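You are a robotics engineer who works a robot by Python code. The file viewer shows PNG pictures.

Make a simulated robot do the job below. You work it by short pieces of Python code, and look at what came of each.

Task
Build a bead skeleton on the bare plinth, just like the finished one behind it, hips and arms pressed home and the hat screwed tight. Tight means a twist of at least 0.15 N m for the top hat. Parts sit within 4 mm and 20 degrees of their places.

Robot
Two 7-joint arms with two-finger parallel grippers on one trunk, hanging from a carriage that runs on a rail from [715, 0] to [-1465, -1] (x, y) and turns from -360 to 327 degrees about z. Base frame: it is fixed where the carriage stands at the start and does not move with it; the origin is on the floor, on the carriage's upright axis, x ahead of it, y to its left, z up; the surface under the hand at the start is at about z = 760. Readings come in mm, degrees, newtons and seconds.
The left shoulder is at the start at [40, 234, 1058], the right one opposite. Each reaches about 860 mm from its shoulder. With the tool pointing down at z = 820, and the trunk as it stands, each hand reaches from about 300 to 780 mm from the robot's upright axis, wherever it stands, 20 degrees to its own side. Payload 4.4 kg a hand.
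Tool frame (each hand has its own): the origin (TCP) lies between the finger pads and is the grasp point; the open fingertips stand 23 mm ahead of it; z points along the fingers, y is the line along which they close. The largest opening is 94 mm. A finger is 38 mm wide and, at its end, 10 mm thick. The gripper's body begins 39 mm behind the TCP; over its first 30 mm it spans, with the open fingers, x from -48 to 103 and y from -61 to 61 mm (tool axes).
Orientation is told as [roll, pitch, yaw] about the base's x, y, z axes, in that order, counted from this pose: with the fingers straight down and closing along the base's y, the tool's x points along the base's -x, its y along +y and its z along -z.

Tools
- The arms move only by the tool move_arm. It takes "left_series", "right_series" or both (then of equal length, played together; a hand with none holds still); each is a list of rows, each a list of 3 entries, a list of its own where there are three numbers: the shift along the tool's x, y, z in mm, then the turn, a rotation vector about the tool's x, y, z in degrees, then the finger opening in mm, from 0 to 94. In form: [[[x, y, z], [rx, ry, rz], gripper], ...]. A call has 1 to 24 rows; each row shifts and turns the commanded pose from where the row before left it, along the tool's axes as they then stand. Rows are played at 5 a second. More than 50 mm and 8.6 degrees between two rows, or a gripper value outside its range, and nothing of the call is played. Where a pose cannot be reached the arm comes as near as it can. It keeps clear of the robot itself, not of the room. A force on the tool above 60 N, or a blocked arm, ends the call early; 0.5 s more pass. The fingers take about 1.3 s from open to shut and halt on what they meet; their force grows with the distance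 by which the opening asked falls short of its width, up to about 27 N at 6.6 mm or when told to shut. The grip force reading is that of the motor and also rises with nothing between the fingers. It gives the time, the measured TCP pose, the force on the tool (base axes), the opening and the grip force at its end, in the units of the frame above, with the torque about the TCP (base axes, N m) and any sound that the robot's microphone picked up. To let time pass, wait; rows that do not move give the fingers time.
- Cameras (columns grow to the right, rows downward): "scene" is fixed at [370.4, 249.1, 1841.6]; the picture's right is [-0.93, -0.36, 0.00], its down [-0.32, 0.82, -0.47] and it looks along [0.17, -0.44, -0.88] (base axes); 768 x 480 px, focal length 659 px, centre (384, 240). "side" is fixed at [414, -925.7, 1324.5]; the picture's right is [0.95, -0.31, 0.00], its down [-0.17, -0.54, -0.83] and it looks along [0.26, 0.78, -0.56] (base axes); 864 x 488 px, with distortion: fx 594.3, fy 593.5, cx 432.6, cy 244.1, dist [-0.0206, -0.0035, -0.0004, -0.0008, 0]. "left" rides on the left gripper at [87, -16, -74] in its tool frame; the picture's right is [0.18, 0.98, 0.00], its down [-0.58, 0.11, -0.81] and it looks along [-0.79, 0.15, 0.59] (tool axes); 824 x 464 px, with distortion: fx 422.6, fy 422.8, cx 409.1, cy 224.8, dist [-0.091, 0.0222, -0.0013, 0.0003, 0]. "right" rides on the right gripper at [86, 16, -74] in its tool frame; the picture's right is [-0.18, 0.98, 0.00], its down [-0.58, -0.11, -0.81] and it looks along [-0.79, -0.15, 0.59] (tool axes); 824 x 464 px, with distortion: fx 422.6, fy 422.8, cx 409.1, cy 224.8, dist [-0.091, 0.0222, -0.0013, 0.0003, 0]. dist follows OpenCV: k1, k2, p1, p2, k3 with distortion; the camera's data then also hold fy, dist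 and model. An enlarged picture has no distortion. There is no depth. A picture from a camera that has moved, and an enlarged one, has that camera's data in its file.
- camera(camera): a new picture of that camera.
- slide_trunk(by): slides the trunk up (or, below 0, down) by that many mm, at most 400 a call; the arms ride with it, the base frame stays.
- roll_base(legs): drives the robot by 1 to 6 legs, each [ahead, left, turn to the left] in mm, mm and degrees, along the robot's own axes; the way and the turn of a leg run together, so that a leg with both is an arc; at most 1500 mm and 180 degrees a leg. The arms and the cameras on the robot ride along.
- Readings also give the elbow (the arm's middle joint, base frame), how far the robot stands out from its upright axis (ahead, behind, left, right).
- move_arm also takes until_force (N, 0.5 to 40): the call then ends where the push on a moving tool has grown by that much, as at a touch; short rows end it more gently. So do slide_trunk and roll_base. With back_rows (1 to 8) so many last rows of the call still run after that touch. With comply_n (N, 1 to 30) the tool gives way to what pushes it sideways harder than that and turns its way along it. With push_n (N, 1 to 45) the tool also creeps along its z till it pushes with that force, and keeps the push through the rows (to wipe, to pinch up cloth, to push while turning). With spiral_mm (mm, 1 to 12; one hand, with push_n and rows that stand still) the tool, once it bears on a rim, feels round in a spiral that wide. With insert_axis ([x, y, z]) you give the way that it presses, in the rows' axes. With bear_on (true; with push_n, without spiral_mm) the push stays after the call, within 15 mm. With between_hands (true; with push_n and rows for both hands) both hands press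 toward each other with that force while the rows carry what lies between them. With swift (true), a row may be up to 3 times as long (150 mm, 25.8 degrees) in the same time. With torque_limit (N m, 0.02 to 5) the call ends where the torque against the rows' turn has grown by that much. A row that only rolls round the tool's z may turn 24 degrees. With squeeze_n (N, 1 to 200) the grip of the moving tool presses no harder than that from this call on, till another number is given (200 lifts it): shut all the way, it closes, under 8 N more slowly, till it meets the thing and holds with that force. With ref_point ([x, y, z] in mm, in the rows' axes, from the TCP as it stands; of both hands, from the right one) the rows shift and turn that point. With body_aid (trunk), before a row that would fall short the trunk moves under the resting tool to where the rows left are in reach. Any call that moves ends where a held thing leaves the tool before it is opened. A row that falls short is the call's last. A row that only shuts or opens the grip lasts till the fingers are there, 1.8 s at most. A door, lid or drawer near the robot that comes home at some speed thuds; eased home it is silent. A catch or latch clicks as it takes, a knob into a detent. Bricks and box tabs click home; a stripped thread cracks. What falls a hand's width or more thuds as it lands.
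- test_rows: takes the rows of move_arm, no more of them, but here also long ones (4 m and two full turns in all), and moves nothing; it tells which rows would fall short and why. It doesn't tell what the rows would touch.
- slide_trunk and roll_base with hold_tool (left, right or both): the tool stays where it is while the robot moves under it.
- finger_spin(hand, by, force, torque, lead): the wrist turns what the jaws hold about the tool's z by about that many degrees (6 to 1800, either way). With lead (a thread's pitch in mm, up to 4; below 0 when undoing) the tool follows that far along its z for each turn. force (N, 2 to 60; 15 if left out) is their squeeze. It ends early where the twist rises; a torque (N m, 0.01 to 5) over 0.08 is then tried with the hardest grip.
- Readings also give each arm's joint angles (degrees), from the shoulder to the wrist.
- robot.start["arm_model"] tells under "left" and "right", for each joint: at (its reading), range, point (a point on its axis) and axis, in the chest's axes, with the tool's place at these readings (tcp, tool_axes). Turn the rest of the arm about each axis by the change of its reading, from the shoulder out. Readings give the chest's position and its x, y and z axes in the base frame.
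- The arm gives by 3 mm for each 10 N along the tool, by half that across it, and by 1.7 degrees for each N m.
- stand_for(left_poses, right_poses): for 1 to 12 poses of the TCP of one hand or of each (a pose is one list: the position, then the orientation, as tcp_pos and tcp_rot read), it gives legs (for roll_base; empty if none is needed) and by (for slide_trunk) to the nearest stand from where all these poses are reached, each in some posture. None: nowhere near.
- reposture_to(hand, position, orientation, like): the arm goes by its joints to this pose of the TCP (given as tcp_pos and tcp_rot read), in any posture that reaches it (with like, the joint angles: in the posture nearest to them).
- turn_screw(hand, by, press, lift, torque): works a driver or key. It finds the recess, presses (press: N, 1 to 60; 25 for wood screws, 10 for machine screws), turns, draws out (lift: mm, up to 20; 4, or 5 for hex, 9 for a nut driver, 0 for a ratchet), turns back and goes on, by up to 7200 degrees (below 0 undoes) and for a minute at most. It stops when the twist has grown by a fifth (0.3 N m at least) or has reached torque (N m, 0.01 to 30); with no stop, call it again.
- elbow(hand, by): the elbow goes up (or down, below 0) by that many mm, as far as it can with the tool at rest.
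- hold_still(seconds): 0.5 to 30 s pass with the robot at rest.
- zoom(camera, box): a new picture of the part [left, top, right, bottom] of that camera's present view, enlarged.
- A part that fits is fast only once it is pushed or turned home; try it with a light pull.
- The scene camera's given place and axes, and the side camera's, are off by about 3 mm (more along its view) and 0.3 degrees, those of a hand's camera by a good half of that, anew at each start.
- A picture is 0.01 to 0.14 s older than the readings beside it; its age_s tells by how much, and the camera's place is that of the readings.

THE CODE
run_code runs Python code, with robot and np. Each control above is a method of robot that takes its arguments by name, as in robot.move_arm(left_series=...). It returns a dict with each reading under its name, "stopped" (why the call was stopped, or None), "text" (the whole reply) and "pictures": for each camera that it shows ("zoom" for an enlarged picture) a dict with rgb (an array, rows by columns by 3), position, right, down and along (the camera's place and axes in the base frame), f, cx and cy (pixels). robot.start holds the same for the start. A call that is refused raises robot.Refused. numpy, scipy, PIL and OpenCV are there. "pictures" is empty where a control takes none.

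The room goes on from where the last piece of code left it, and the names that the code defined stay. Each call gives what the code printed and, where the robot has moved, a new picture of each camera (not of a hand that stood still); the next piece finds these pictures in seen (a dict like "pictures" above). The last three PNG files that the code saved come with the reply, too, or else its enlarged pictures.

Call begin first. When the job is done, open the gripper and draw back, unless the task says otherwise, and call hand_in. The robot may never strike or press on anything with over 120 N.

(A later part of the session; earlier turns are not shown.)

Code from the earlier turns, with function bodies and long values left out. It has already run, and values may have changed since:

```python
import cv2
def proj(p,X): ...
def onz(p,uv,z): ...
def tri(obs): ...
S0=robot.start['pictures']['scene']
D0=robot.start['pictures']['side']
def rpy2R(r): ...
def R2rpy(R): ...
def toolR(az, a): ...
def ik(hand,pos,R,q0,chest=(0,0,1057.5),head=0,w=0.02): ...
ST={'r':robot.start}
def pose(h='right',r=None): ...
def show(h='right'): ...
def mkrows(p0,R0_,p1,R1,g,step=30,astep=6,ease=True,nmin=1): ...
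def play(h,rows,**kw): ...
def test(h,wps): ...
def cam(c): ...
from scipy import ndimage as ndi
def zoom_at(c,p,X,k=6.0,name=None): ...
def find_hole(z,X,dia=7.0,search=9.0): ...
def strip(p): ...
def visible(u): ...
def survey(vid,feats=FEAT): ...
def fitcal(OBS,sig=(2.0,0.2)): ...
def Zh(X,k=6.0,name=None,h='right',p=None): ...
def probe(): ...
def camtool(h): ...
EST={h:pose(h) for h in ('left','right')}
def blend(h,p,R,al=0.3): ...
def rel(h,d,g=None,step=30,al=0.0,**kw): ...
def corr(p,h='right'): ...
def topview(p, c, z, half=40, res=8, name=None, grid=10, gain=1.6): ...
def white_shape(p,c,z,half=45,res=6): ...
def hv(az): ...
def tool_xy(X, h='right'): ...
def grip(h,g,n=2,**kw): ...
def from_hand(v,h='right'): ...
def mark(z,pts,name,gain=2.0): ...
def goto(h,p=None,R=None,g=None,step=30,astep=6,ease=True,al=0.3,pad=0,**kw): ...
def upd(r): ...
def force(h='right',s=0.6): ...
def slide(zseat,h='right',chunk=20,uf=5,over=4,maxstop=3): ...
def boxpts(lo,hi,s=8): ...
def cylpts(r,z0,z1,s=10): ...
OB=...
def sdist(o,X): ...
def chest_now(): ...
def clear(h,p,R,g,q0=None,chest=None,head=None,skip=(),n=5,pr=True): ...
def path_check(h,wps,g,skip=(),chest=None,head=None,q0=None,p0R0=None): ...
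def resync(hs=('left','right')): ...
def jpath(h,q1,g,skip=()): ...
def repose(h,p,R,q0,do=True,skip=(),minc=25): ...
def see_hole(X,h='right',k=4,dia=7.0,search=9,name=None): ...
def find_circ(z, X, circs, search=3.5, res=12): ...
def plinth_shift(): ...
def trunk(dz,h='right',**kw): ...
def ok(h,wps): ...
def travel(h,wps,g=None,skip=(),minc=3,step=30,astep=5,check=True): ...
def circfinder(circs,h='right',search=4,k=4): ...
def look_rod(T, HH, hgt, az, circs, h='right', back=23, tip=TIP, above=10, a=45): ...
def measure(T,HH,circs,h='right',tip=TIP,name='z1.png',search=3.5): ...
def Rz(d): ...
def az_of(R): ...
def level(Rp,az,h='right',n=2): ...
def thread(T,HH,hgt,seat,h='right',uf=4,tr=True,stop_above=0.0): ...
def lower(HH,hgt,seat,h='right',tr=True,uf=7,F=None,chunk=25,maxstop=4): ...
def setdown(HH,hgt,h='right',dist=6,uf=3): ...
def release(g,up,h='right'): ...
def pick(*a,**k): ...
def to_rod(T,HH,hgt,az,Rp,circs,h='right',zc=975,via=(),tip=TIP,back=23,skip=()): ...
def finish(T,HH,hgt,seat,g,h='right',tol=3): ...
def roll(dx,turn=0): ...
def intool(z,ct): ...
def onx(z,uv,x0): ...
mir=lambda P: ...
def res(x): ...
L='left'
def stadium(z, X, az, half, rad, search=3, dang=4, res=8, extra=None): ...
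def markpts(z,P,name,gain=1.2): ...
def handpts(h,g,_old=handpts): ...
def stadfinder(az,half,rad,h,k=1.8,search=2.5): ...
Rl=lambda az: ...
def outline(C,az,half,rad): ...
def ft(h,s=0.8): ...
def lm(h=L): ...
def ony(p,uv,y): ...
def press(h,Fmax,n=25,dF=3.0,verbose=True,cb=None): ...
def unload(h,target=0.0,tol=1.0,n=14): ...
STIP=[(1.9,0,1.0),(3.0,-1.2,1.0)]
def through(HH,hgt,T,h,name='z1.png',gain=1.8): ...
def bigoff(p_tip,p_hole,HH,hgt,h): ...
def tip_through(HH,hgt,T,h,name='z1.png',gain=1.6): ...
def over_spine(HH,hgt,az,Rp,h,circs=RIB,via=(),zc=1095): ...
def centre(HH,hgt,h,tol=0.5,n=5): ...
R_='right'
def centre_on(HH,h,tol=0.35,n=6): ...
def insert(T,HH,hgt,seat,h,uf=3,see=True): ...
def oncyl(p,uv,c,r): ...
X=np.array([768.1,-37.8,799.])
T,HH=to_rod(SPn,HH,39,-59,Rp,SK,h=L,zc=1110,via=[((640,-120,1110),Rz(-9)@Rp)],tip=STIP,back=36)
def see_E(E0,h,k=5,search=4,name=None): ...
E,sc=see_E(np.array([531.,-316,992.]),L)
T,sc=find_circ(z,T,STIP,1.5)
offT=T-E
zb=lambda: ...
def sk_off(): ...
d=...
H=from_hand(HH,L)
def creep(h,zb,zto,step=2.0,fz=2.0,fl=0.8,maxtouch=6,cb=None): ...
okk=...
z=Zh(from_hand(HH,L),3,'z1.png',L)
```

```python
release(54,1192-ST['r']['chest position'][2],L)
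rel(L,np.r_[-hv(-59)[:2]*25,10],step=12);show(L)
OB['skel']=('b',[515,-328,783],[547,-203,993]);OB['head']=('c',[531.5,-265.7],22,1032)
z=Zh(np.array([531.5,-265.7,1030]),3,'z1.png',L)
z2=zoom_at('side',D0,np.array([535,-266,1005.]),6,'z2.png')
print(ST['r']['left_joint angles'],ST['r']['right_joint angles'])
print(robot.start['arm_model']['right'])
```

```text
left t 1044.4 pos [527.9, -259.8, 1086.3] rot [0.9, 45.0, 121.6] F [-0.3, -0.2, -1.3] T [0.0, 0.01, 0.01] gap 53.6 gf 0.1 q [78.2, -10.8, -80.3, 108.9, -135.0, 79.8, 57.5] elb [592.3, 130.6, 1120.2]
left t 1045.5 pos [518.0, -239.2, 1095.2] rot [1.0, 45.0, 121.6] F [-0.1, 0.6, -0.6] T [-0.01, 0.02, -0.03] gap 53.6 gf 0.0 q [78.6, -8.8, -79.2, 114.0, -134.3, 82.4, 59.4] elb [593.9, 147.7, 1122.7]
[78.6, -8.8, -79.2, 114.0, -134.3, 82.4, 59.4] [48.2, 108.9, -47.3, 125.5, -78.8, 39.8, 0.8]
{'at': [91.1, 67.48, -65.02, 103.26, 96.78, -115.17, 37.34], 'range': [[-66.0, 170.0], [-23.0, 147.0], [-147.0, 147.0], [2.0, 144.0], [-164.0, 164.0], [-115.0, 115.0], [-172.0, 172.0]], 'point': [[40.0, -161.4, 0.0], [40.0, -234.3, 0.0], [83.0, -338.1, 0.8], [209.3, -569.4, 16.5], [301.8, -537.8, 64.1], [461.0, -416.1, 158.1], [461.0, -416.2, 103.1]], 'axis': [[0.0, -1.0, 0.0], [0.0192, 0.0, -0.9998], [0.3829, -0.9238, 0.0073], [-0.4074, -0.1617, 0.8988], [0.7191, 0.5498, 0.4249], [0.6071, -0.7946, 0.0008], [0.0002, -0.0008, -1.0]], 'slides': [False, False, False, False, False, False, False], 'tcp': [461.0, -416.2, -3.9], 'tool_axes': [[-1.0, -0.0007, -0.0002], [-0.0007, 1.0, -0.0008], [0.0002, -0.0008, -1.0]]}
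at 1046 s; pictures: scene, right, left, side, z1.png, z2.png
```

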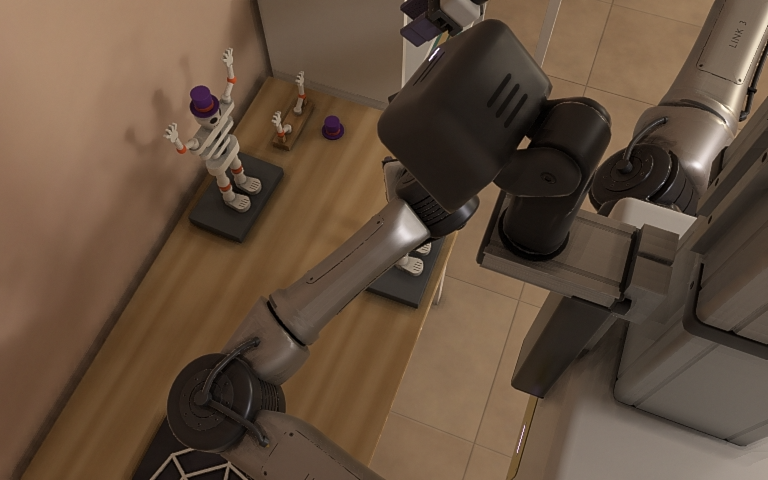

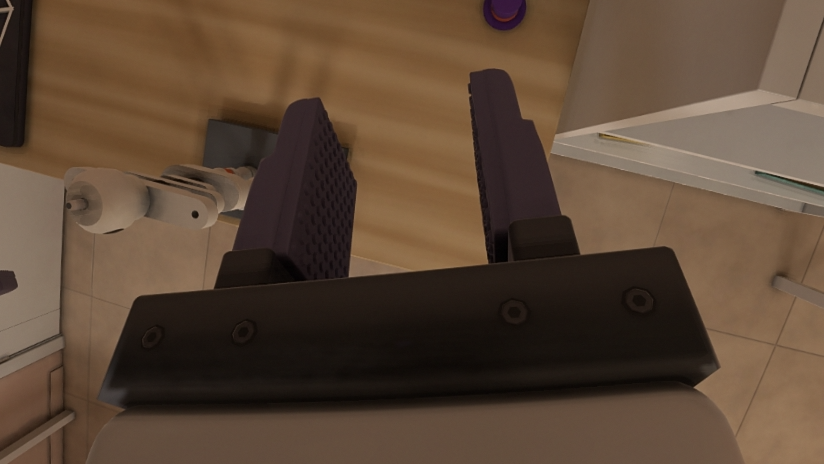

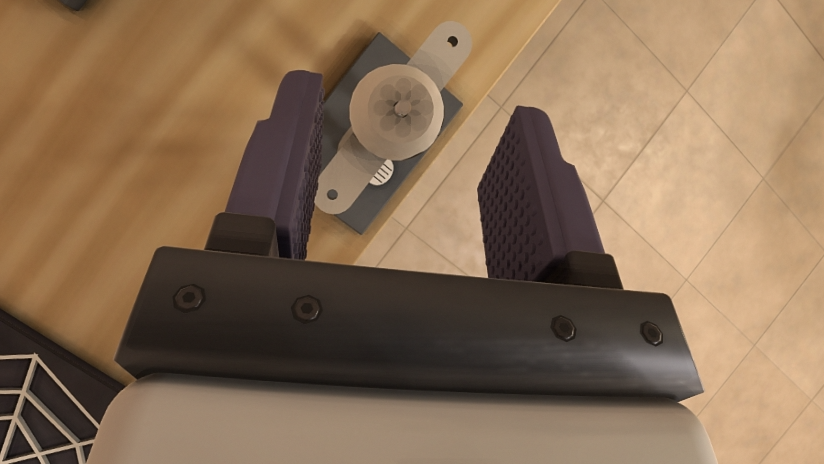

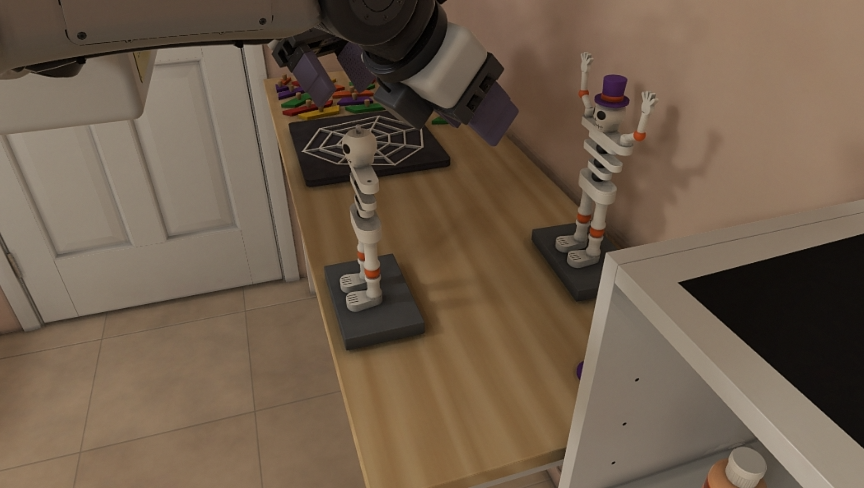

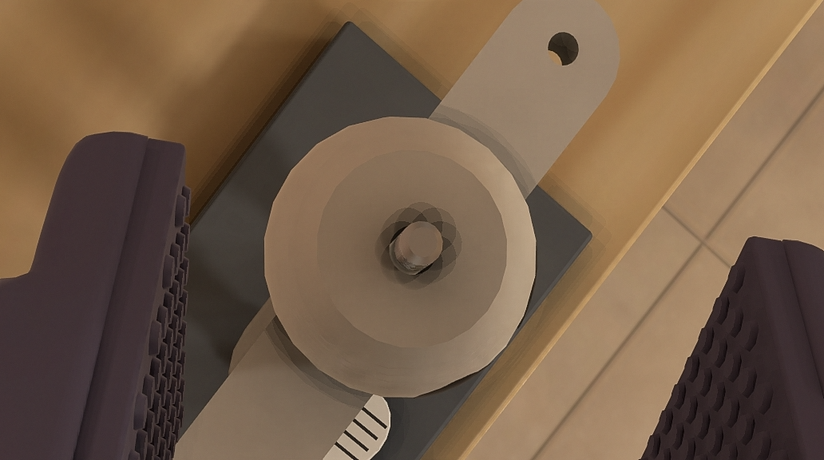

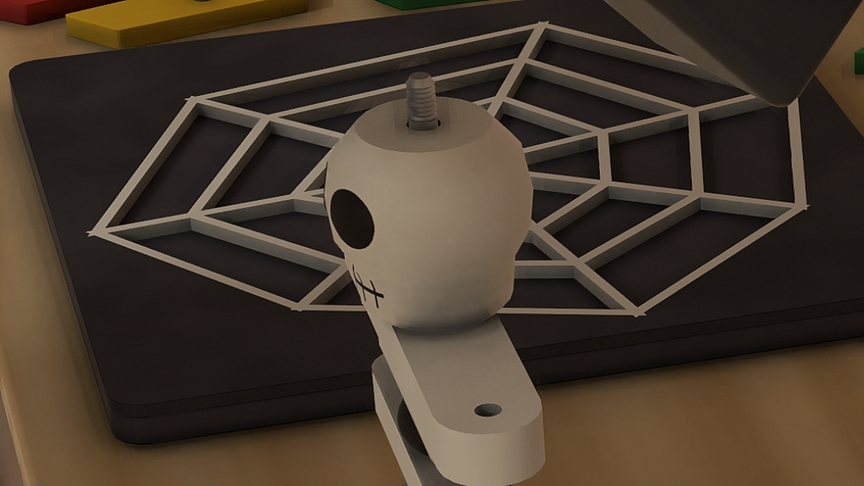

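```python
c=onz(z2,(423,124),1031.5);print(c,oncyl(z2,(352,218),c,20.5),'-> face = eye-27.8')
travel(L,[((560,-120,1130),toolR(-55,45)),((620,150,1130),toolR(-55,45))],g=40)
ch,hd=chest_now()
def down(yaw): return toolR(yaw,90)   # camera toward azimuth yaw
q0=np.array(ST['r'][R_+'_joint angles'])
for dx in (-60,0,60):
  for dz in (0,100):
    for yaw in (0,90,180):
        q=q0.copy();c2=ch+[dx,0,dz]
        for s in np.linspace(0,1,8):
            q,e,Lc=clear(R_,np.array([595+dx,-470,1135+dz])*(1-s)+s*np.array([767,-486,792]),toolR(20+(yaw-20)*s,45+45*s),40,q,c2,hd,('hat',),pr=False)
        print(dx,dz,yaw,q.round(0),round(e,1),Lc[:4])
```

```text
[ 535.21 -265.2  1031.5 ] (array([ 517.4, -275.4, 1017.8]), np.float64(209.8)) -> face = eye-27.8
  clear [(45, 'fing-head'), (49, 'fing-spine'), (79, 'fing-skel'), (105, 'body-head')]
-60 0 0 [  60.   36.  -60.   36. -113.   77.   -4.] 0.0 [(-8, 'cam', 'stand'), (31, 'body', 'stand'), (42, 'fing', 'stand'), (44, 'wrist', 'cab')]
-60 0 90 [  62.   37.  -68.   36. -107.   75.  -93.] 0.0 [(13, 'body', 'stand'), (27, 'fing', 'stand'), (30, 'cam', 'stand'), (32, 'cam', 'model')]
-60 0 180 [  71.   42.  -96.   46.  -90.   64. -172.] 17.4 [(13, 'body', 'stand'), (42, 'fing', 'stand'), (57, 'wrist', 'cab'), (58, 'body', 'cab')]
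-60 100 0 [  58.   24.  -60.   10. -111.   61.  -17.] 18.7 [(-8, 'cam', 'stand'), (31, 'body', 'stand'), (41, 'elbow', 'head'), (42, 'fing', 'stand')]
-60 100 90 [  58.   25.  -70.   10. -102.   60. -107.] 18.7 [(13, 'body', 'stand'), (27, 'fing', 'stand'), (30, 'cam', 'stand'), (32, 'cam', 'model')]
-60 100 180 [  62.   35.  -99.   36.  -90.   53. -172.] 38.4 [(13, 'body', 'stand'), (42, 'fing', 'stand'), (58, 'body', 'cab'), (68, 'wrist', 'model')]
0 0 0 [  51.   49.  -59.   61. -112.   78.    8.] 0.0 [(-8, 'cam', 'stand'), (31, 'body', 'stand'), (42, 'fing', 'stand'), (44, 'wrist', 'cab')]
0 0 90 [  54.   50.  -66.   61. -107.   75.  -81.] 0.0 [(13, 'body', 'stand'), (27, 'fing', 'stand'), (30, 'cam', 'stand'), (32, 'cam', 'model')]
0 0 180 [  56.   50.  -69.   61. -106.   74. -171.] 0.0 [(13, 'body', 'stand'), (42, 'fing', 'stand'), (44, 'wrist', 'cab'), (48, 'wrist', 'stand')]
0 100 0 [  48.   39.  -62.   41. -111.   66.   -1.] 0.0 [(-8, 'cam', 'stand'), (31, 'body', 'stand'), (42, 'fing', 'stand'), (44, 'wrist', 'cab')]
0 100 90 [  51.   40.  -70.   41. -105.   64.  -91.] 0.0 [(13, 'body', 'stand'), (27, 'fing', 'stand'), (30, 'cam', 'stand'), (32, 'cam', 'model')]
0 100 180 [  61.   43.  -97.   47.  -90.   54. -172.] 12.0 [(13, 'body', 'stand'), (42, 'fing', 'stand'), (54, 'wrist', 'cab'), (55, 'wrist', 'stand')]
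60 0 0 [  44.   58.  -58.   78. -110.   76.   15.] 0.0 [(-8, 'cam', 'stand'), (31, 'body', 'stand'), (35, 'fore', 'cab'), (42, 'fing', 'stand')]
60 0 90 [  48.   59.  -65.   78. -108.   74.  -74.] 0.0 [(13, 'body', 'stand'), (27, 'fing', 'stand'), (30, 'cam', 'stand'), (32, 'cam', 'model')]
60 0 180 [  49.   60.  -68.   78. -107.   73. -164.] 0.0 [(13, 'body', 'stand'), (33, 'fore', 'cab'), (42, 'fing', 'stand'), (44, 'wrist', 'cab')]
60 100 0 [  41.   50.  -63.   62. -111.   65.    9.] 0.0 [(-8, 'cam', 'stand'), (31, 'body', 'stand'), (42, 'fing', 'stand'), (44, 'wrist', 'cab')]
60 100 90 [  44.   51.  -70.   62. -108.   63.  -80.] 0.0 [(13, 'body', 'stand'), (27, 'fing', 'stand'), (30, 'cam', 'stand'), (32, 'cam', 'model')]
60 100 180 [  46.   51.  -72.   62. -106.   62. -169.] 0.0 [(13, 'body', 'stand'), (42, 'fing', 'stand'), (44, 'wrist', 'cab'), (47, 'fore', 'cab')]
at 1050 s; pictures: scene, left, side
```

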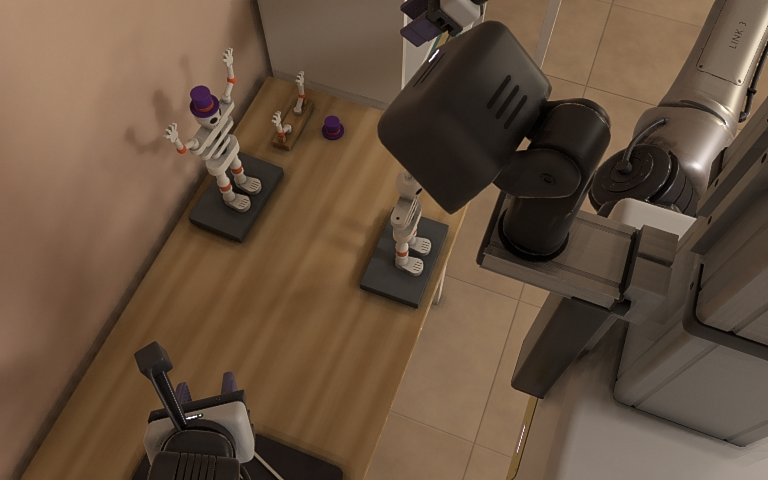

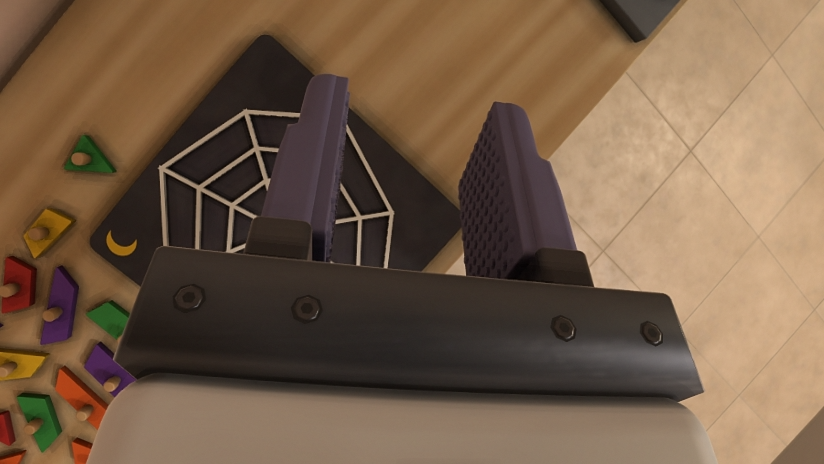

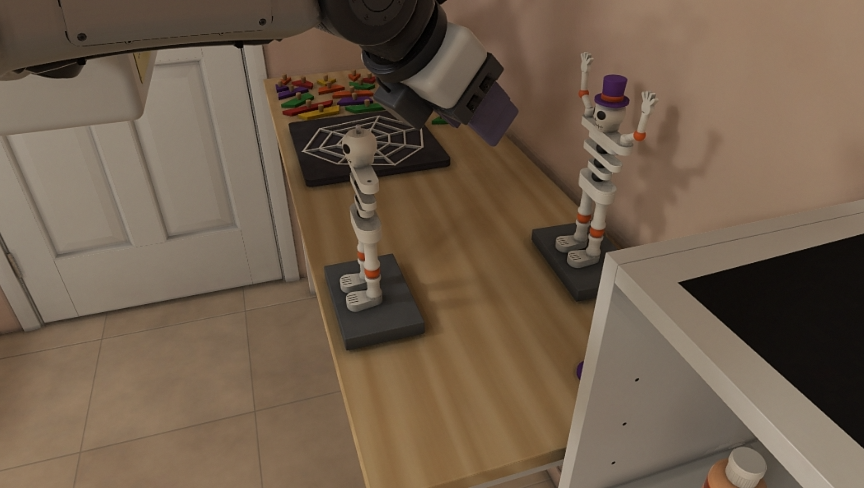

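```python
resync()
travel(R_,[((700,-470,1100),toolR(30,45)),((745,-480,900),toolR(35,45))],g=50,step=22)
show(R_);clear(R_,*EST[R_],50)
X=np.array([767,-486,793.])
z=Zh(X,5,'z1.png',R_);zA=z
zs=Zh(np.array([846,-467,810.]),2,'z2.png',R_)
z3=zoom_at('scene',S0,np.array([810,-470,790.]),6,'z3.png')
```

```text
clear [(-16, 'wrist-cab'), (-4, 'fore-cab'), (17, 'body-cab'), (52, 'fing-stand')]
Traceback (most recent call last):
  File "code125", line 2, in <module>
    travel(R_,[((700,-470,1100),toolR(30,45)),((745,-480,900),toolR(35,45))],g=50,step=22)
    ~~~~~~^^^^^^^^^^^^^^^^^^^^^^^^^^^^^^^^^^^^^^^^^^^^^^^^^^^^^^^^^^^^^^^^^^^^^^^^^^^^^^^^
  File "code43", line 18, in travel
    if min(W.values())<minc: raise RuntimeError('path not clear')
                             ^^^^^^^^^^^^^^^^^^^^^^^^^^^^^^^^^^^^
RuntimeError: path not clear
at 1050 s; pictures: scene, side
```

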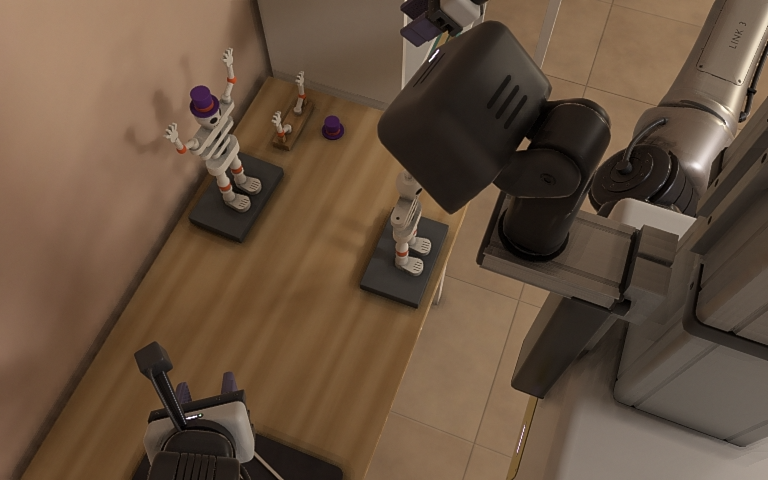

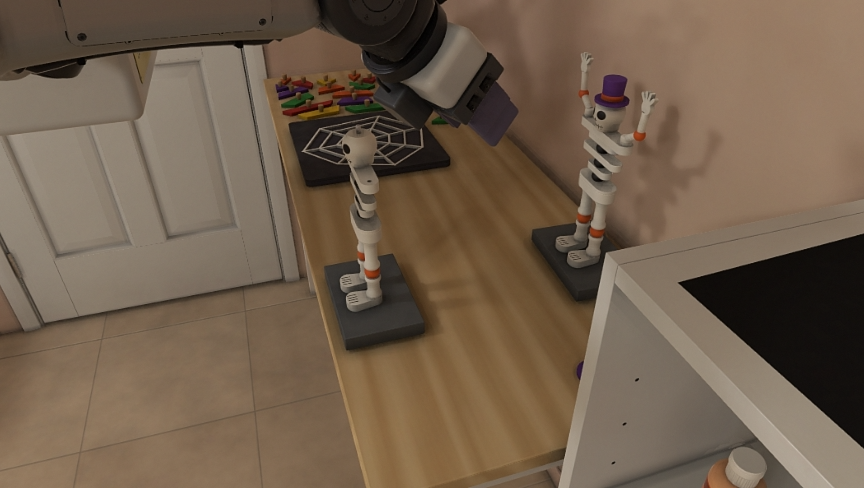

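```python
for az,y,a in ((0,-470,45),(0,-470,55),(10,-450,45)):
    print(az,y,a);wps=[((700,-460,1100),toolR(az,a)),((745,y,900),toolR(az,a))]
    path_check(R_,wps,50);print(test(R_,wps))
```

```text
0 -470 45
  [ 700. -460. 1100.] q [  50.   83.  -42.  118. -116.   61.   37.] err 0.0 [(93, 'fing-cab'), (95, 'body-cab'), (118, 'fing-model'), (148, 'wrist-cab'), (159, 'fore-cab')]
  [ 745. -470.  900.] q [  35.   71.  -51.  102. -136.   41.   41.] err 0.0 [(62, 'wrist-cab'), (64, 'fing-stand'), (72, 'fore-cab'), (74, 'body-cab'), (74, 'fing-hat')]
every row is in reach
0 -470 55
  [ 700. -460. 1100.] q [  54.   79.  -42.  114. -109.   74.   32.] err 0.0 [(94, 'fing-cab'), (99, 'body-cab'), (118, 'fing-model'), (155, 'body-model'), (156, 'wrist-cab')]
  [ 745. -470.  900.] q [  39.   69.  -51.   99. -125.   52.   32.] err 0.0 [(60, 'wrist-cab'), (62, 'fing-stand'), (65, 'fore-cab'), (74, 'body-cab'), (74, 'fing-hat')]
every row is in reach
10 -450 45
  [ 700. -460. 1100.] q [  49.   85.  -42.  115. -106.   55.   22.] err 0.0 [(88, 'body-cab'), (93, 'fing-cab'), (122, 'fing-model'), (136, 'wrist-cab'), (148, 'fore-cab')]
  [ 745. -450.  900.] q [  36.   71.  -51.  101. -127.   37.   26.] err 0.0 [(59, 'fing-stand'), (62, 'wrist-cab'), (71, 'fore-cab'), (74, 'fing-hat'), (75, 'body-cab')]
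every row is in reach
at 1050 s; pictures: scene, side
```

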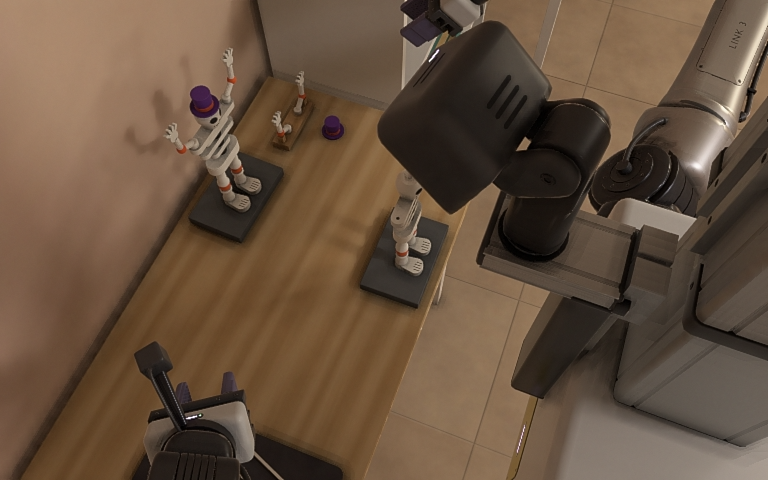

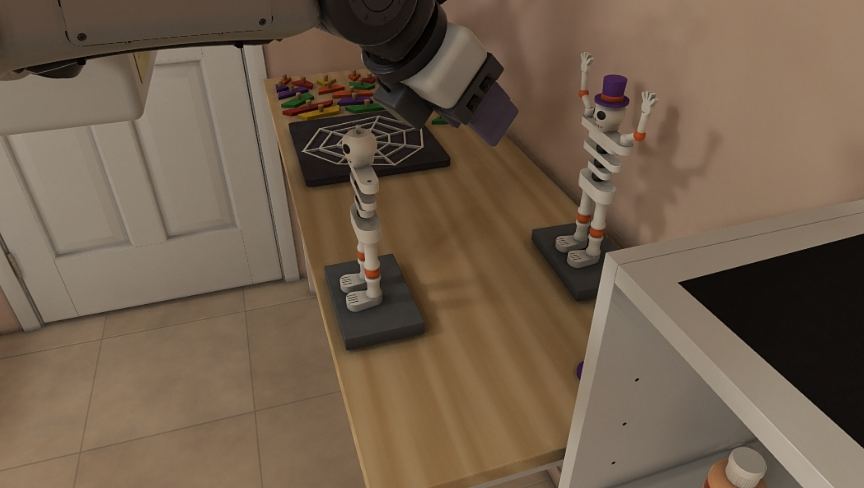

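```python
travel(R_,[((700,-460,1100),toolR(0,45)),((760,-470,900),toolR(0,42))],g=70,step=22)
show(R_);clear(R_,*EST[R_],70)
X=np.array([767,-486,793.])
zA=Zh(X,5,'z1.png',R_)
zs=Zh(np.array([846,-467,810.]),2,'z2.png',R_)
z3=zoom_at('scene',S0,np.array([810,-470,790.]),6,'z3.png')
```

```text
clear [(53, 'fing-stand'), (61, 'wrist-cab'), (67, 'fing-model'), (69, 'fore-cab')]
right t 1054.2 pos [759.5, -467.5, 899.4] rot [0.3, 47.7, -179.8] F [-0.4, 0.6, 1.1] T [0.01, -0.01, 0.01] gap 69.8 gf 0.0 q [32.6, 68.3, -46.9, 99.3, -139.0, 40.1, 39.9] elb [337.0, -576.3, 1065.8]
  q [  33.   69.  -47.   99. -139.   40.   40.] err 0.0 elb [ 336. -575. 1069.] [(53, 'fing', 'stand'), (62, 'wrist', 'cab'), (67, 'fing', 'model'), (71, 'fore', 'cab'), (74, 'body', 'cab')]
at 1054 s; pictures: scene, right, side, z1.png, z2.png, z3.png
```

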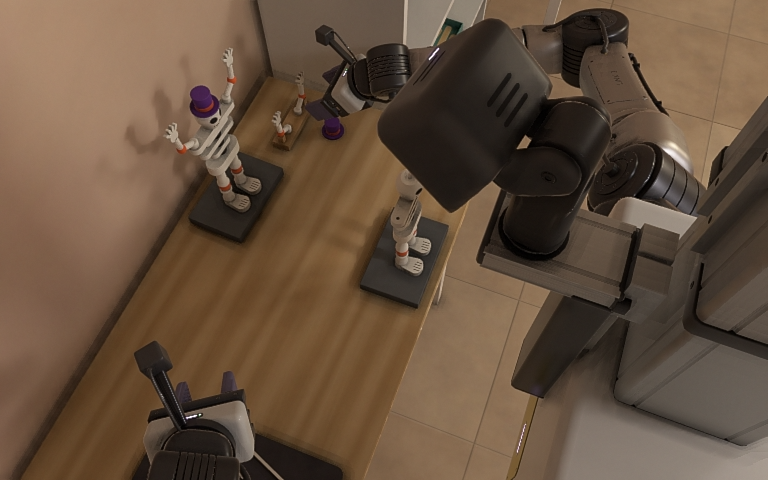

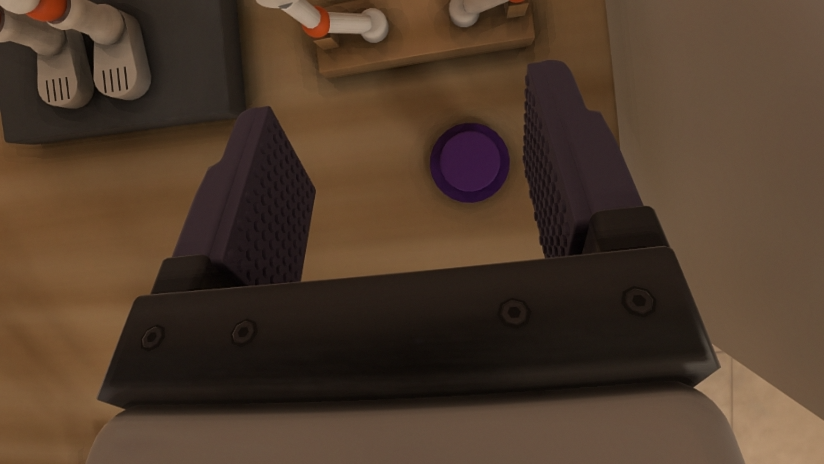

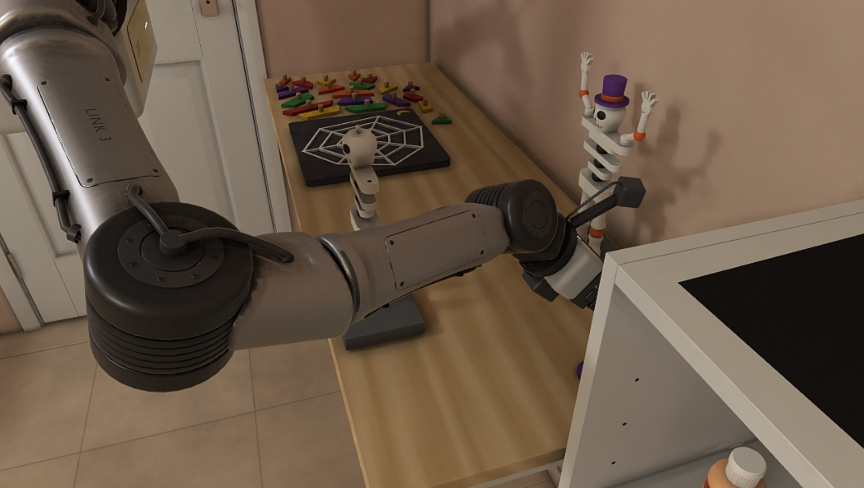

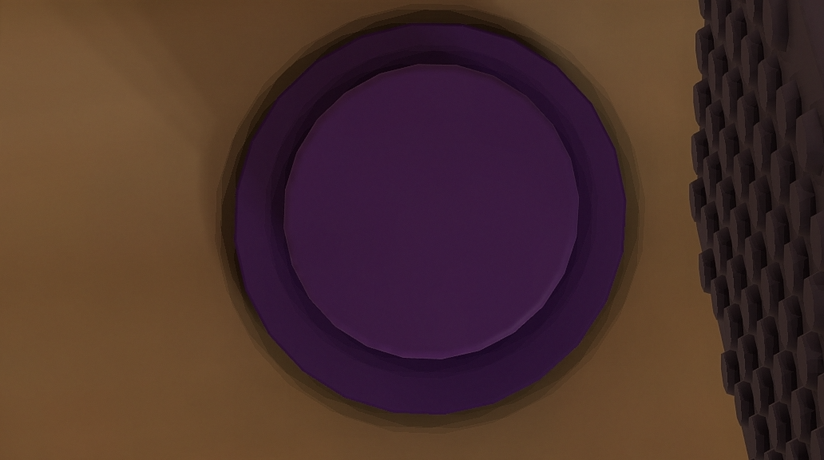

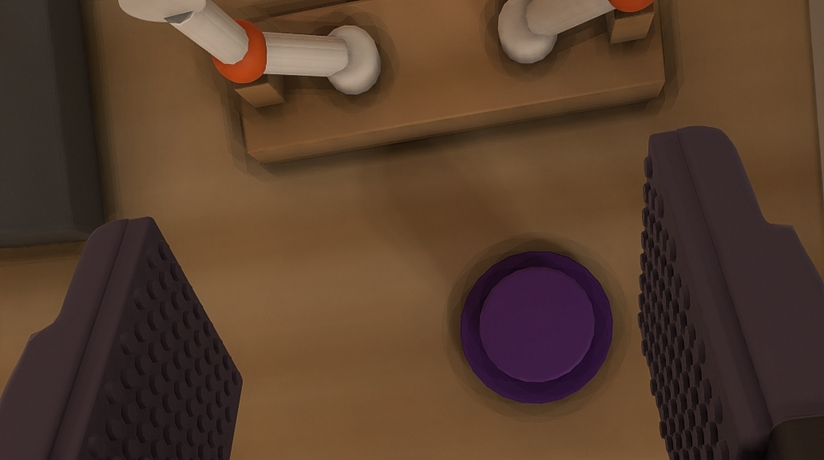

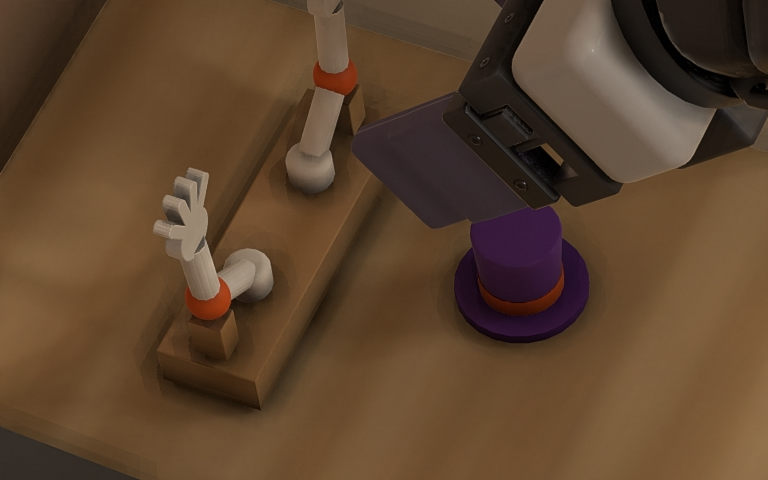

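```python
def fitcirc(P):
    A=np.c_[2*P[:,0],2*P[:,1],np.ones(len(P))];s=np.linalg.lstsq(A,(P[:,:2]**2).sum(1),rcond=None)[0];return s[:2],np.sqrt(s[2]+s[0]**2+s[1]**2)
im=cv2.GaussianBlur(zA['rgb'].astype(np.float32),(0,0),1.0)
m=(im[...,2]>im[...,1]*1.25)&(im[...,2]>25)
m=ndi.binary_fill_holes(ndi.binary_closing(m,iterations=3));lab,_=ndi.label(m);m=lab==lab[220,430]
cnt=max(cv2.findContours(m.astype(np.uint8),cv2.RETR_EXTERNAL,cv2.CHAIN_APPROX_NONE)[0],key=len)[::8,0]
P=np.array([onz(zA,tuple(map(float,u)),764) for u in cnt]);cb,rb=fitcirc(P);print('brim',cb,rb)
for zt in (790,792,794,796):
    best=max(((find_circ(zA,np.r_[cb,zt],[(r,0,1)],1.5),r) for r in np.arange(13.5,16.01,0.25)),key=lambda a:a[0][1]);print(zt,best)
# height of the hat on the model and here, from the fixed cameras
print(tri([(z3,(516,233)),(zA,(431.5,211))]))
print('brim',tri([(z3,(522,284)),(zA,(430.5,219))]))
```

```text
brim [ 768.92 -488.32] 22.872871951617277
790 ((array([ 769. , -488.4,  790. ]), 3.339876413345337), np.float64(15.5))
792 ((array([ 768.92, -488.4 ,  792.  ]), 3.3240885734558105), np.float64(15.25))
794 ((array([ 768.92, -488.4 ,  794.  ]), 3.0615978240966797), np.float64(15.25))
796 ((array([ 768.84, -488.32,  796.  ]), 3.444328546524048), np.float64(15.0))
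(array([ 769.63, -488.38,  790.27]), [0.6, 0.6])
brim (array([ 769.59, -488.5 ,  762.67]), [0.57, 0.57])
at 1054 s; pictures: none, as the robot has not moved
```

```python
OB['hat']=('c',[768.9,-488.4],23,793);OB['stand']=('b',[832,-535,760],[868,-408,862])
wps=[((735,-470,920),toolR(30,70)),((745,-480,910),toolR(90,90)),((768.9,-488.4,850),toolR(90,90))]
path_check(R_,wps,46)
travel(R_,wps,g=46,step=20)
level(toolR(90,90),90,R_) if False else None
show(R_);clear(R_,*EST[R_],46)
X=np.array([768.9,-488.4,792.])
z=Zh(X-[0,0,12],3,'z1.png',R_)
print(find_circ(z,X,[(15.3,0,1),(23,-28,1)],5),EST[R_][0])
```

```text
[ 735. -470.  920.] q [  47.   67.  -51.   91. -101.   69.  -13.] err 0.0 [(33, 'wrist-cab'), (35, 'fore-cab'), (48, 'body-cab'), (59, 'fing-stand'), (66, 'cam-model')]
  [ 745. -480.  910.] q [  58.   59.  -61.   80. -106.   88.  -74.] err 0.0 [(32, 'fore-cab'), (32, 'wrist-cab'), (33, 'cam-model'), (47, 'body-cab'), (59, 'fing-stand')]
  [ 769. -488.  850.] q [  56.   53.  -62.   67. -108.   82.  -80.] err 0.0 [(26, 'fing-stand'), (30, 'cam-model'), (31, 'body-stand'), (34, 'fing-hat'), (42, 'fore-cab')]
  clear [(26, 'fing-stand'), (30, 'cam-model'), (31, 'body-stand'), (32, 'fore-cab')]
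right t 1061.0 pos [768.3, -488.7, 849.0] rot [-0.1, -0.2, -90.1] F [0.5, 0.4, -0.3] T [0.0, -0.01, -0.01] gap 45.7 gf 0.1 q [56.8, 53.3, -63.4, 67.4, -107.5, 81.9, -79.3] elb [445.8, -520.0, 1065.9]
  q [  57.   53.  -63.   67. -108.   82.  -79.] err 0.0 elb [ 448. -518. 1067.] [(26, 'fing', 'stand'), (30, 'cam', 'model'), (31, 'body', 'stand'), (34, 'fing', 'hat'), (42, 'wrist', 'cab')]
(array([ 770.65, -487.4 ,  792.  ]), 5.657764434814453) [ 768.69 -488.5   849.65]
at 1061 s; pictures: scene, right, side, z1.png
```

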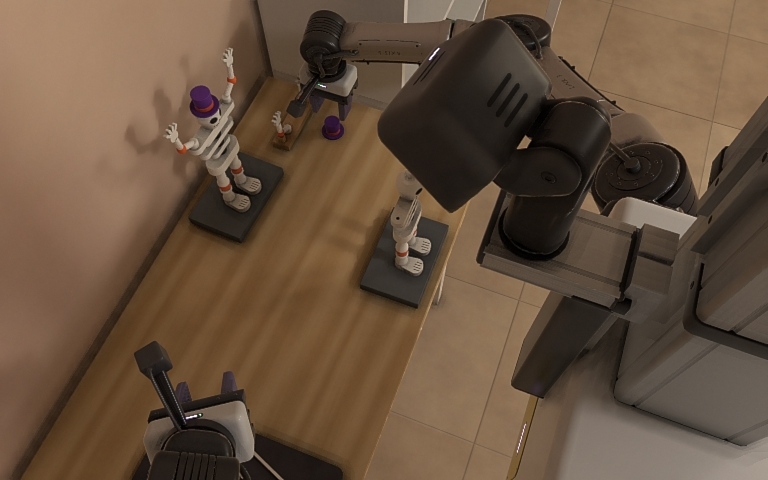

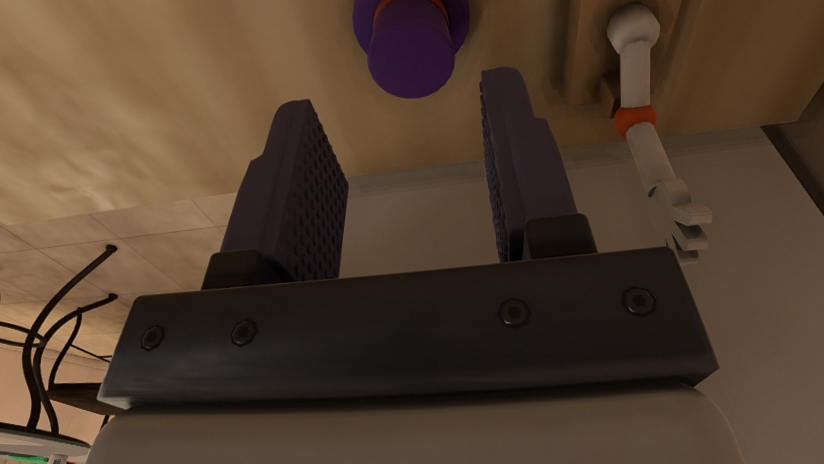

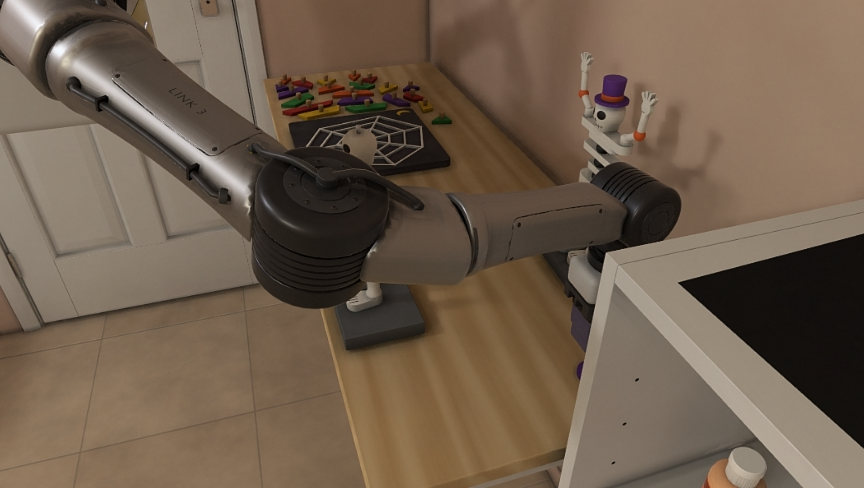

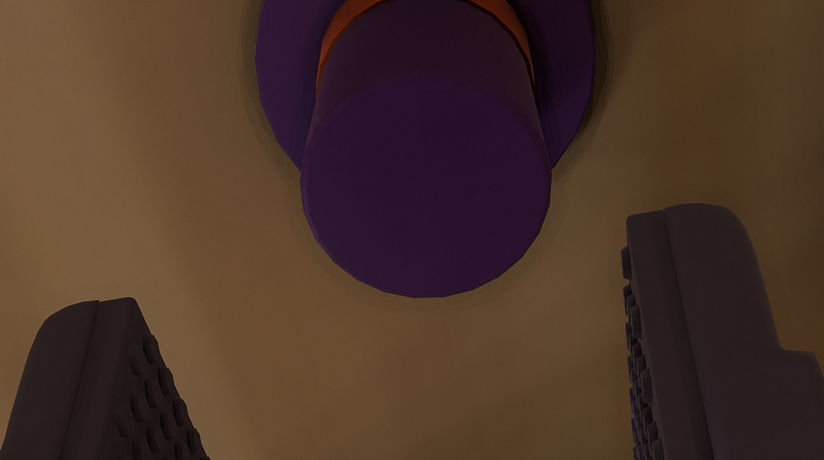

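```python
from scipy.optimize import least_squares
def purple_mask(z,seed):
    im=cv2.GaussianBlur(z['rgb'].astype(np.float32),(0,0),1.0)
    return (im[...,2]>im[...,1]*1.5)&(im[...,2]>12)
def hat_edge(z,X,r,angs,w=3.0):
    # radial edge search on the plane of X: purple inside
    out=[];im=cv2.GaussianBlur(z['rgb'].astype(np.float32),(0,0),1.0);s=(im[...,2]-im[...,1])/(im[...,2]+im[...,1]+4)
    for a in np.radians(angs):
        rr=np.linspace(r-w,r+w,121);P=X+np.c_[rr*np.cos(a),rr*np.sin(a),0*rr];u=proj(z,P)
        if u.min()<2 or u[:,0].max()>s.shape[1]-2 or u[:,1].max()>s.shape[0]-2: continue
        v=cv2.remap(s,u[:,0].astype(np.float32)[None],u[:,1].astype(np.float32)[None],cv2.INTER_LINEAR)[0]
        g=-np.gradient(ndi.gaussian_filter1d(v,1.5));i=np.argmax(g)
        if g[i]>0.015: out.append(u[i])
    return np.array(out)
rel(R_,(1.6,0.7,0),pad=1)
X=np.array([770.5,-487.6,792.]);obs=[]
for zt in (850,830,812,794):
    if zt<850:
        r=trunk(zt-EST[R_][0][2],R_,until_force=3)
        assert not r['stopped']
    z=Zh(X,4,'z1.png' if zt==794 else None,R_);e=hat_edge(z,X,15.3,np.arange(-170,-9,5))
    P=np.array([onz(z,tuple(u),792) for u in e]);print(zt,len(e),fitcirc(P),EST[R_][0],pose(R_)[0]);obs.append((z,e))
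def rs(v): return np.concatenate([np.hypot(*(np.array([onz(z,tuple(u),v[2]) for u in e])[:,:2]-v[:2]).T)-v[3] for z,e in obs])
s=least_squares(rs,[770.5,-487.6,792,15.3],loss='soft_l1',f_scale=0.15);print(s.x,np.std(s.fun),'rel tcp',s.x[:3]-EST[R_][0])
show(R_)
```

```text
850 33 (array([ 770.15, -487.45]), np.float64(15.219192144766904)) [ 770.29 -487.81  849.65] [ 770.3 -488.3  849. ]
830 33 (array([ 770.38, -487.57]), np.float64(15.200813358608789)) [ 770.29 -487.81  830.  ] [ 769.8 -489.1  828.4]
812 33 (array([ 770.36, -487.58]), np.float64(15.008203067842153)) [ 770.29 -487.81  812.  ] [ 768.6 -488.8  811.4]
794 33 (array([ 770.38, -487.28]), np.float64(14.866534044252795)) [ 770.29 -487.81  794.  ] [ 769.1 -489.9  793.9]
[ 770.1  -488.56  790.74   15.25] 0.11471866407607947 rel tcp [-0.19 -0.76 -3.26]
right t 1066.9 pos [769.1, -489.9, 793.9] rot [0.1, -0.2, -90.1] F [0.2, -1.1, -0.5] T [0.03, 0.0, 0.0] gap 45.7 gf 0.0 q [57.2, 52.8, -64.3, 66.7, -107.3, 81.3, -79.4] elb [449.2, -517.3, 1015.8]
at 1067 s; pictures: scene, right, left, side, z1.png
```

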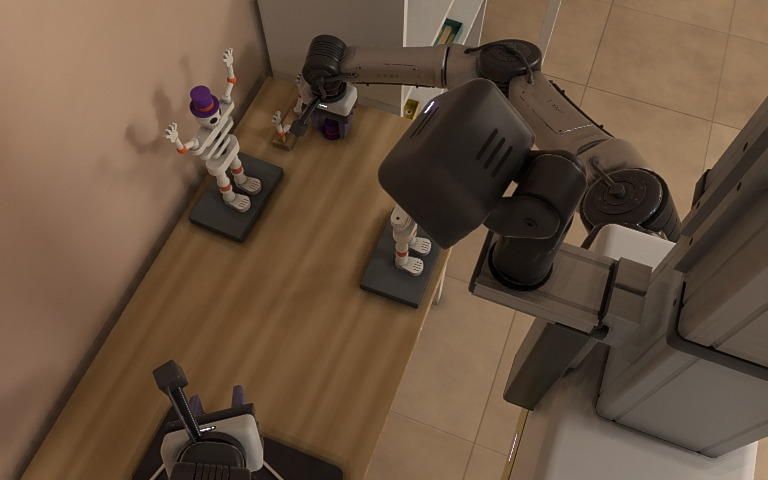

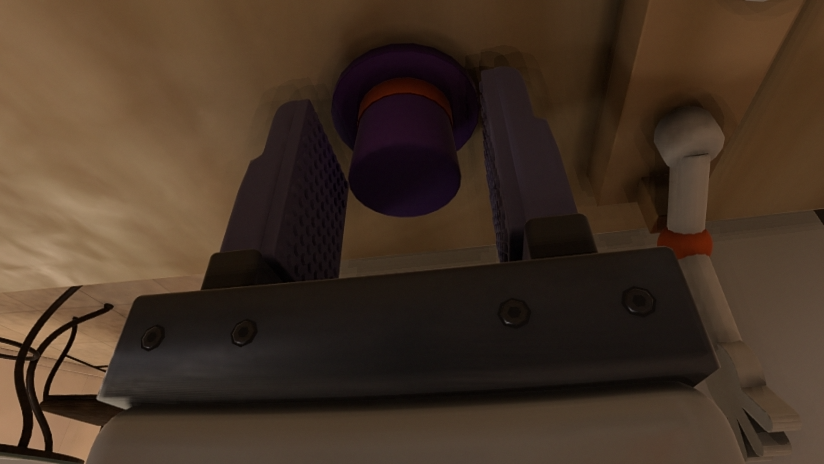

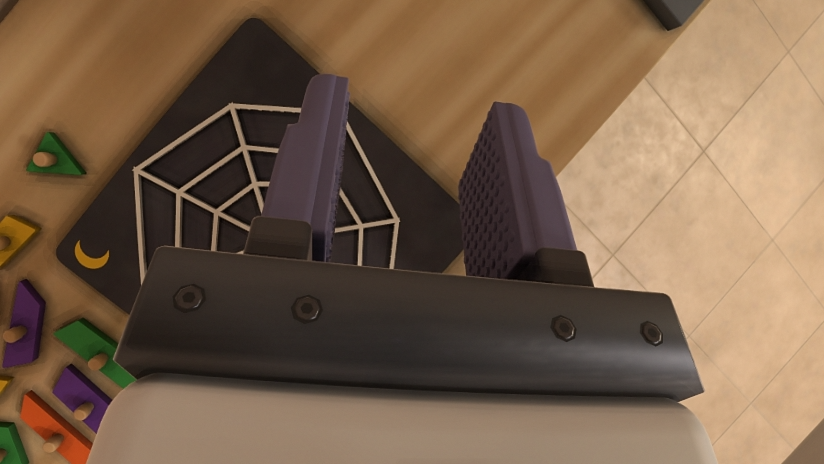

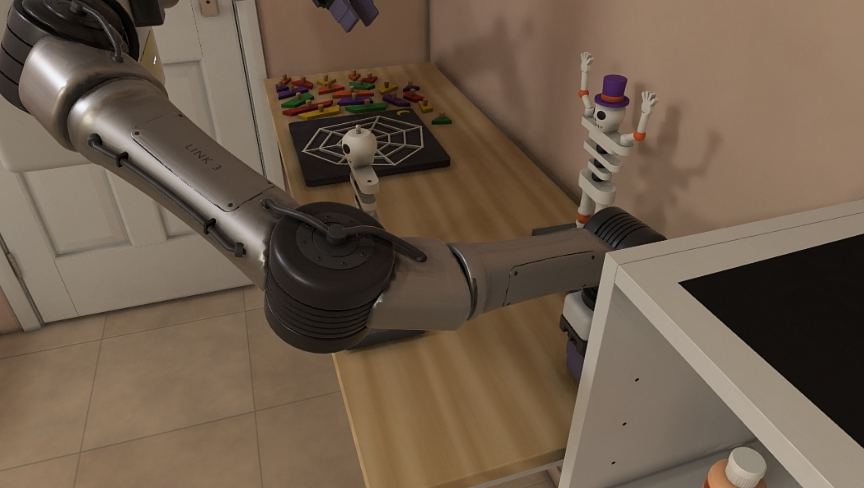

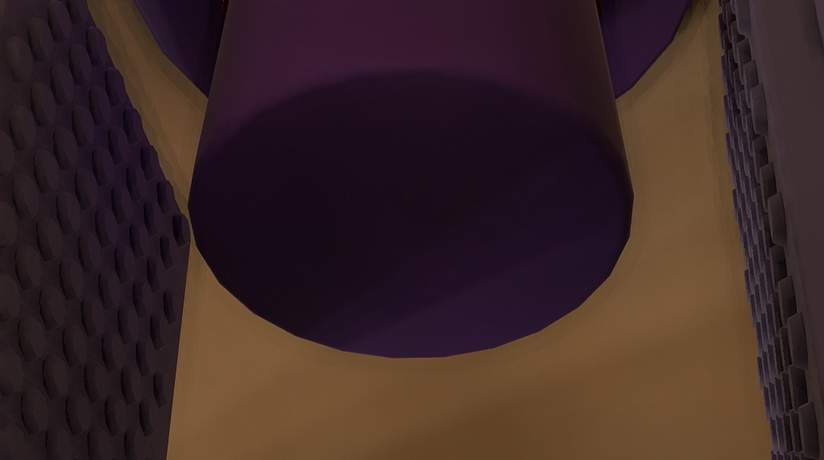

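```python
def hat_rel(ztop_rel,name=None):
    X=EST[R_][0]+[0,0,ztop_rel];z=Zh(X,4,name,R_);az=np.degrees(np.arctan2(EST[R_][1][1,0],EST[R_][1][0,0]))
    e=hat_edge(z,X,15.2,az+180+np.arange(-80,81,5));P=np.array([onz(z,tuple(u),X[2]) for u in e]);c,r=fitcirc(P)
    s=least_squares(lambda v:np.hypot(*(P[:,:2]-v).T)-15.25,c,loss='soft_l1',f_scale=0.15)
    d=s.x-EST[R_][0][:2];print('  hat off tool axis',d.round(2),'r',round(r,2),len(e));return d
d=hat_rel(-3.26)
for i in range(4):
    if np.linalg.norm(d)<0.3: break
    rel(R_,(0.8*d[0],0.8*d[1],0),pad=1);d=hat_rel(790.74-EST[R_][0][2])
r=trunk(-1,R_,until_force=3);zrel=790.74-EST[R_][0][2]
d=hat_rel(zrel)
grip(R_,0);show(R_);d=hat_rel(zrel)
Rp=pose(R_)[1]
trunk(30);show(R_);d=hat_rel(zrel,'z1.png');print(zrel)
```

```text
hat off tool axis [-0.18 -0.7 ] r 15.14 33
  hat off tool axis [ 0.43 -1.55] r 15.33 33
  hat off tool axis [ 0.04 -0.48] r 15.34 33
  hat off tool axis [-0.42  0.49] r 15.32 33
  hat off tool axis [-0.17 -0.21] r 15.34 33
  hat off tool axis [-0.36  0.03] r 15.28 33
right t 1070.8 pos [769.5, -491.3, 792.9] rot [-0.2, 0.2, -89.7] F [-0.1, 0.2, 0.0] T [0.01, 0.05, 0.0] gap 29.3 gf 27.1 q [57.1, 52.7, -64.2, 66.0, -106.9, 81.2, -80.3] elb [450.2, -516.7, 1015.7]
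  hat off tool axis [-0.45 -0.38] r 15.36 33
right t 1071.9 pos [770.3, -490.4, 822.1] rot [-0.2, 0.2, -89.7] F [-0.8, -0.5, 0.2] T [0.0, 0.0, -0.01] gap 29.3 gf 27.3 q [57.6, 53.0, -64.4, 66.3, -106.6, 81.6, -80.2] elb [450.7, -518.2, 1040.4]
  hat off tool axis [-0.42 -0.36] r 15.35 33
-2.259999999999991
at 1072 s; pictures: scene, right, left, side, z1.png
```

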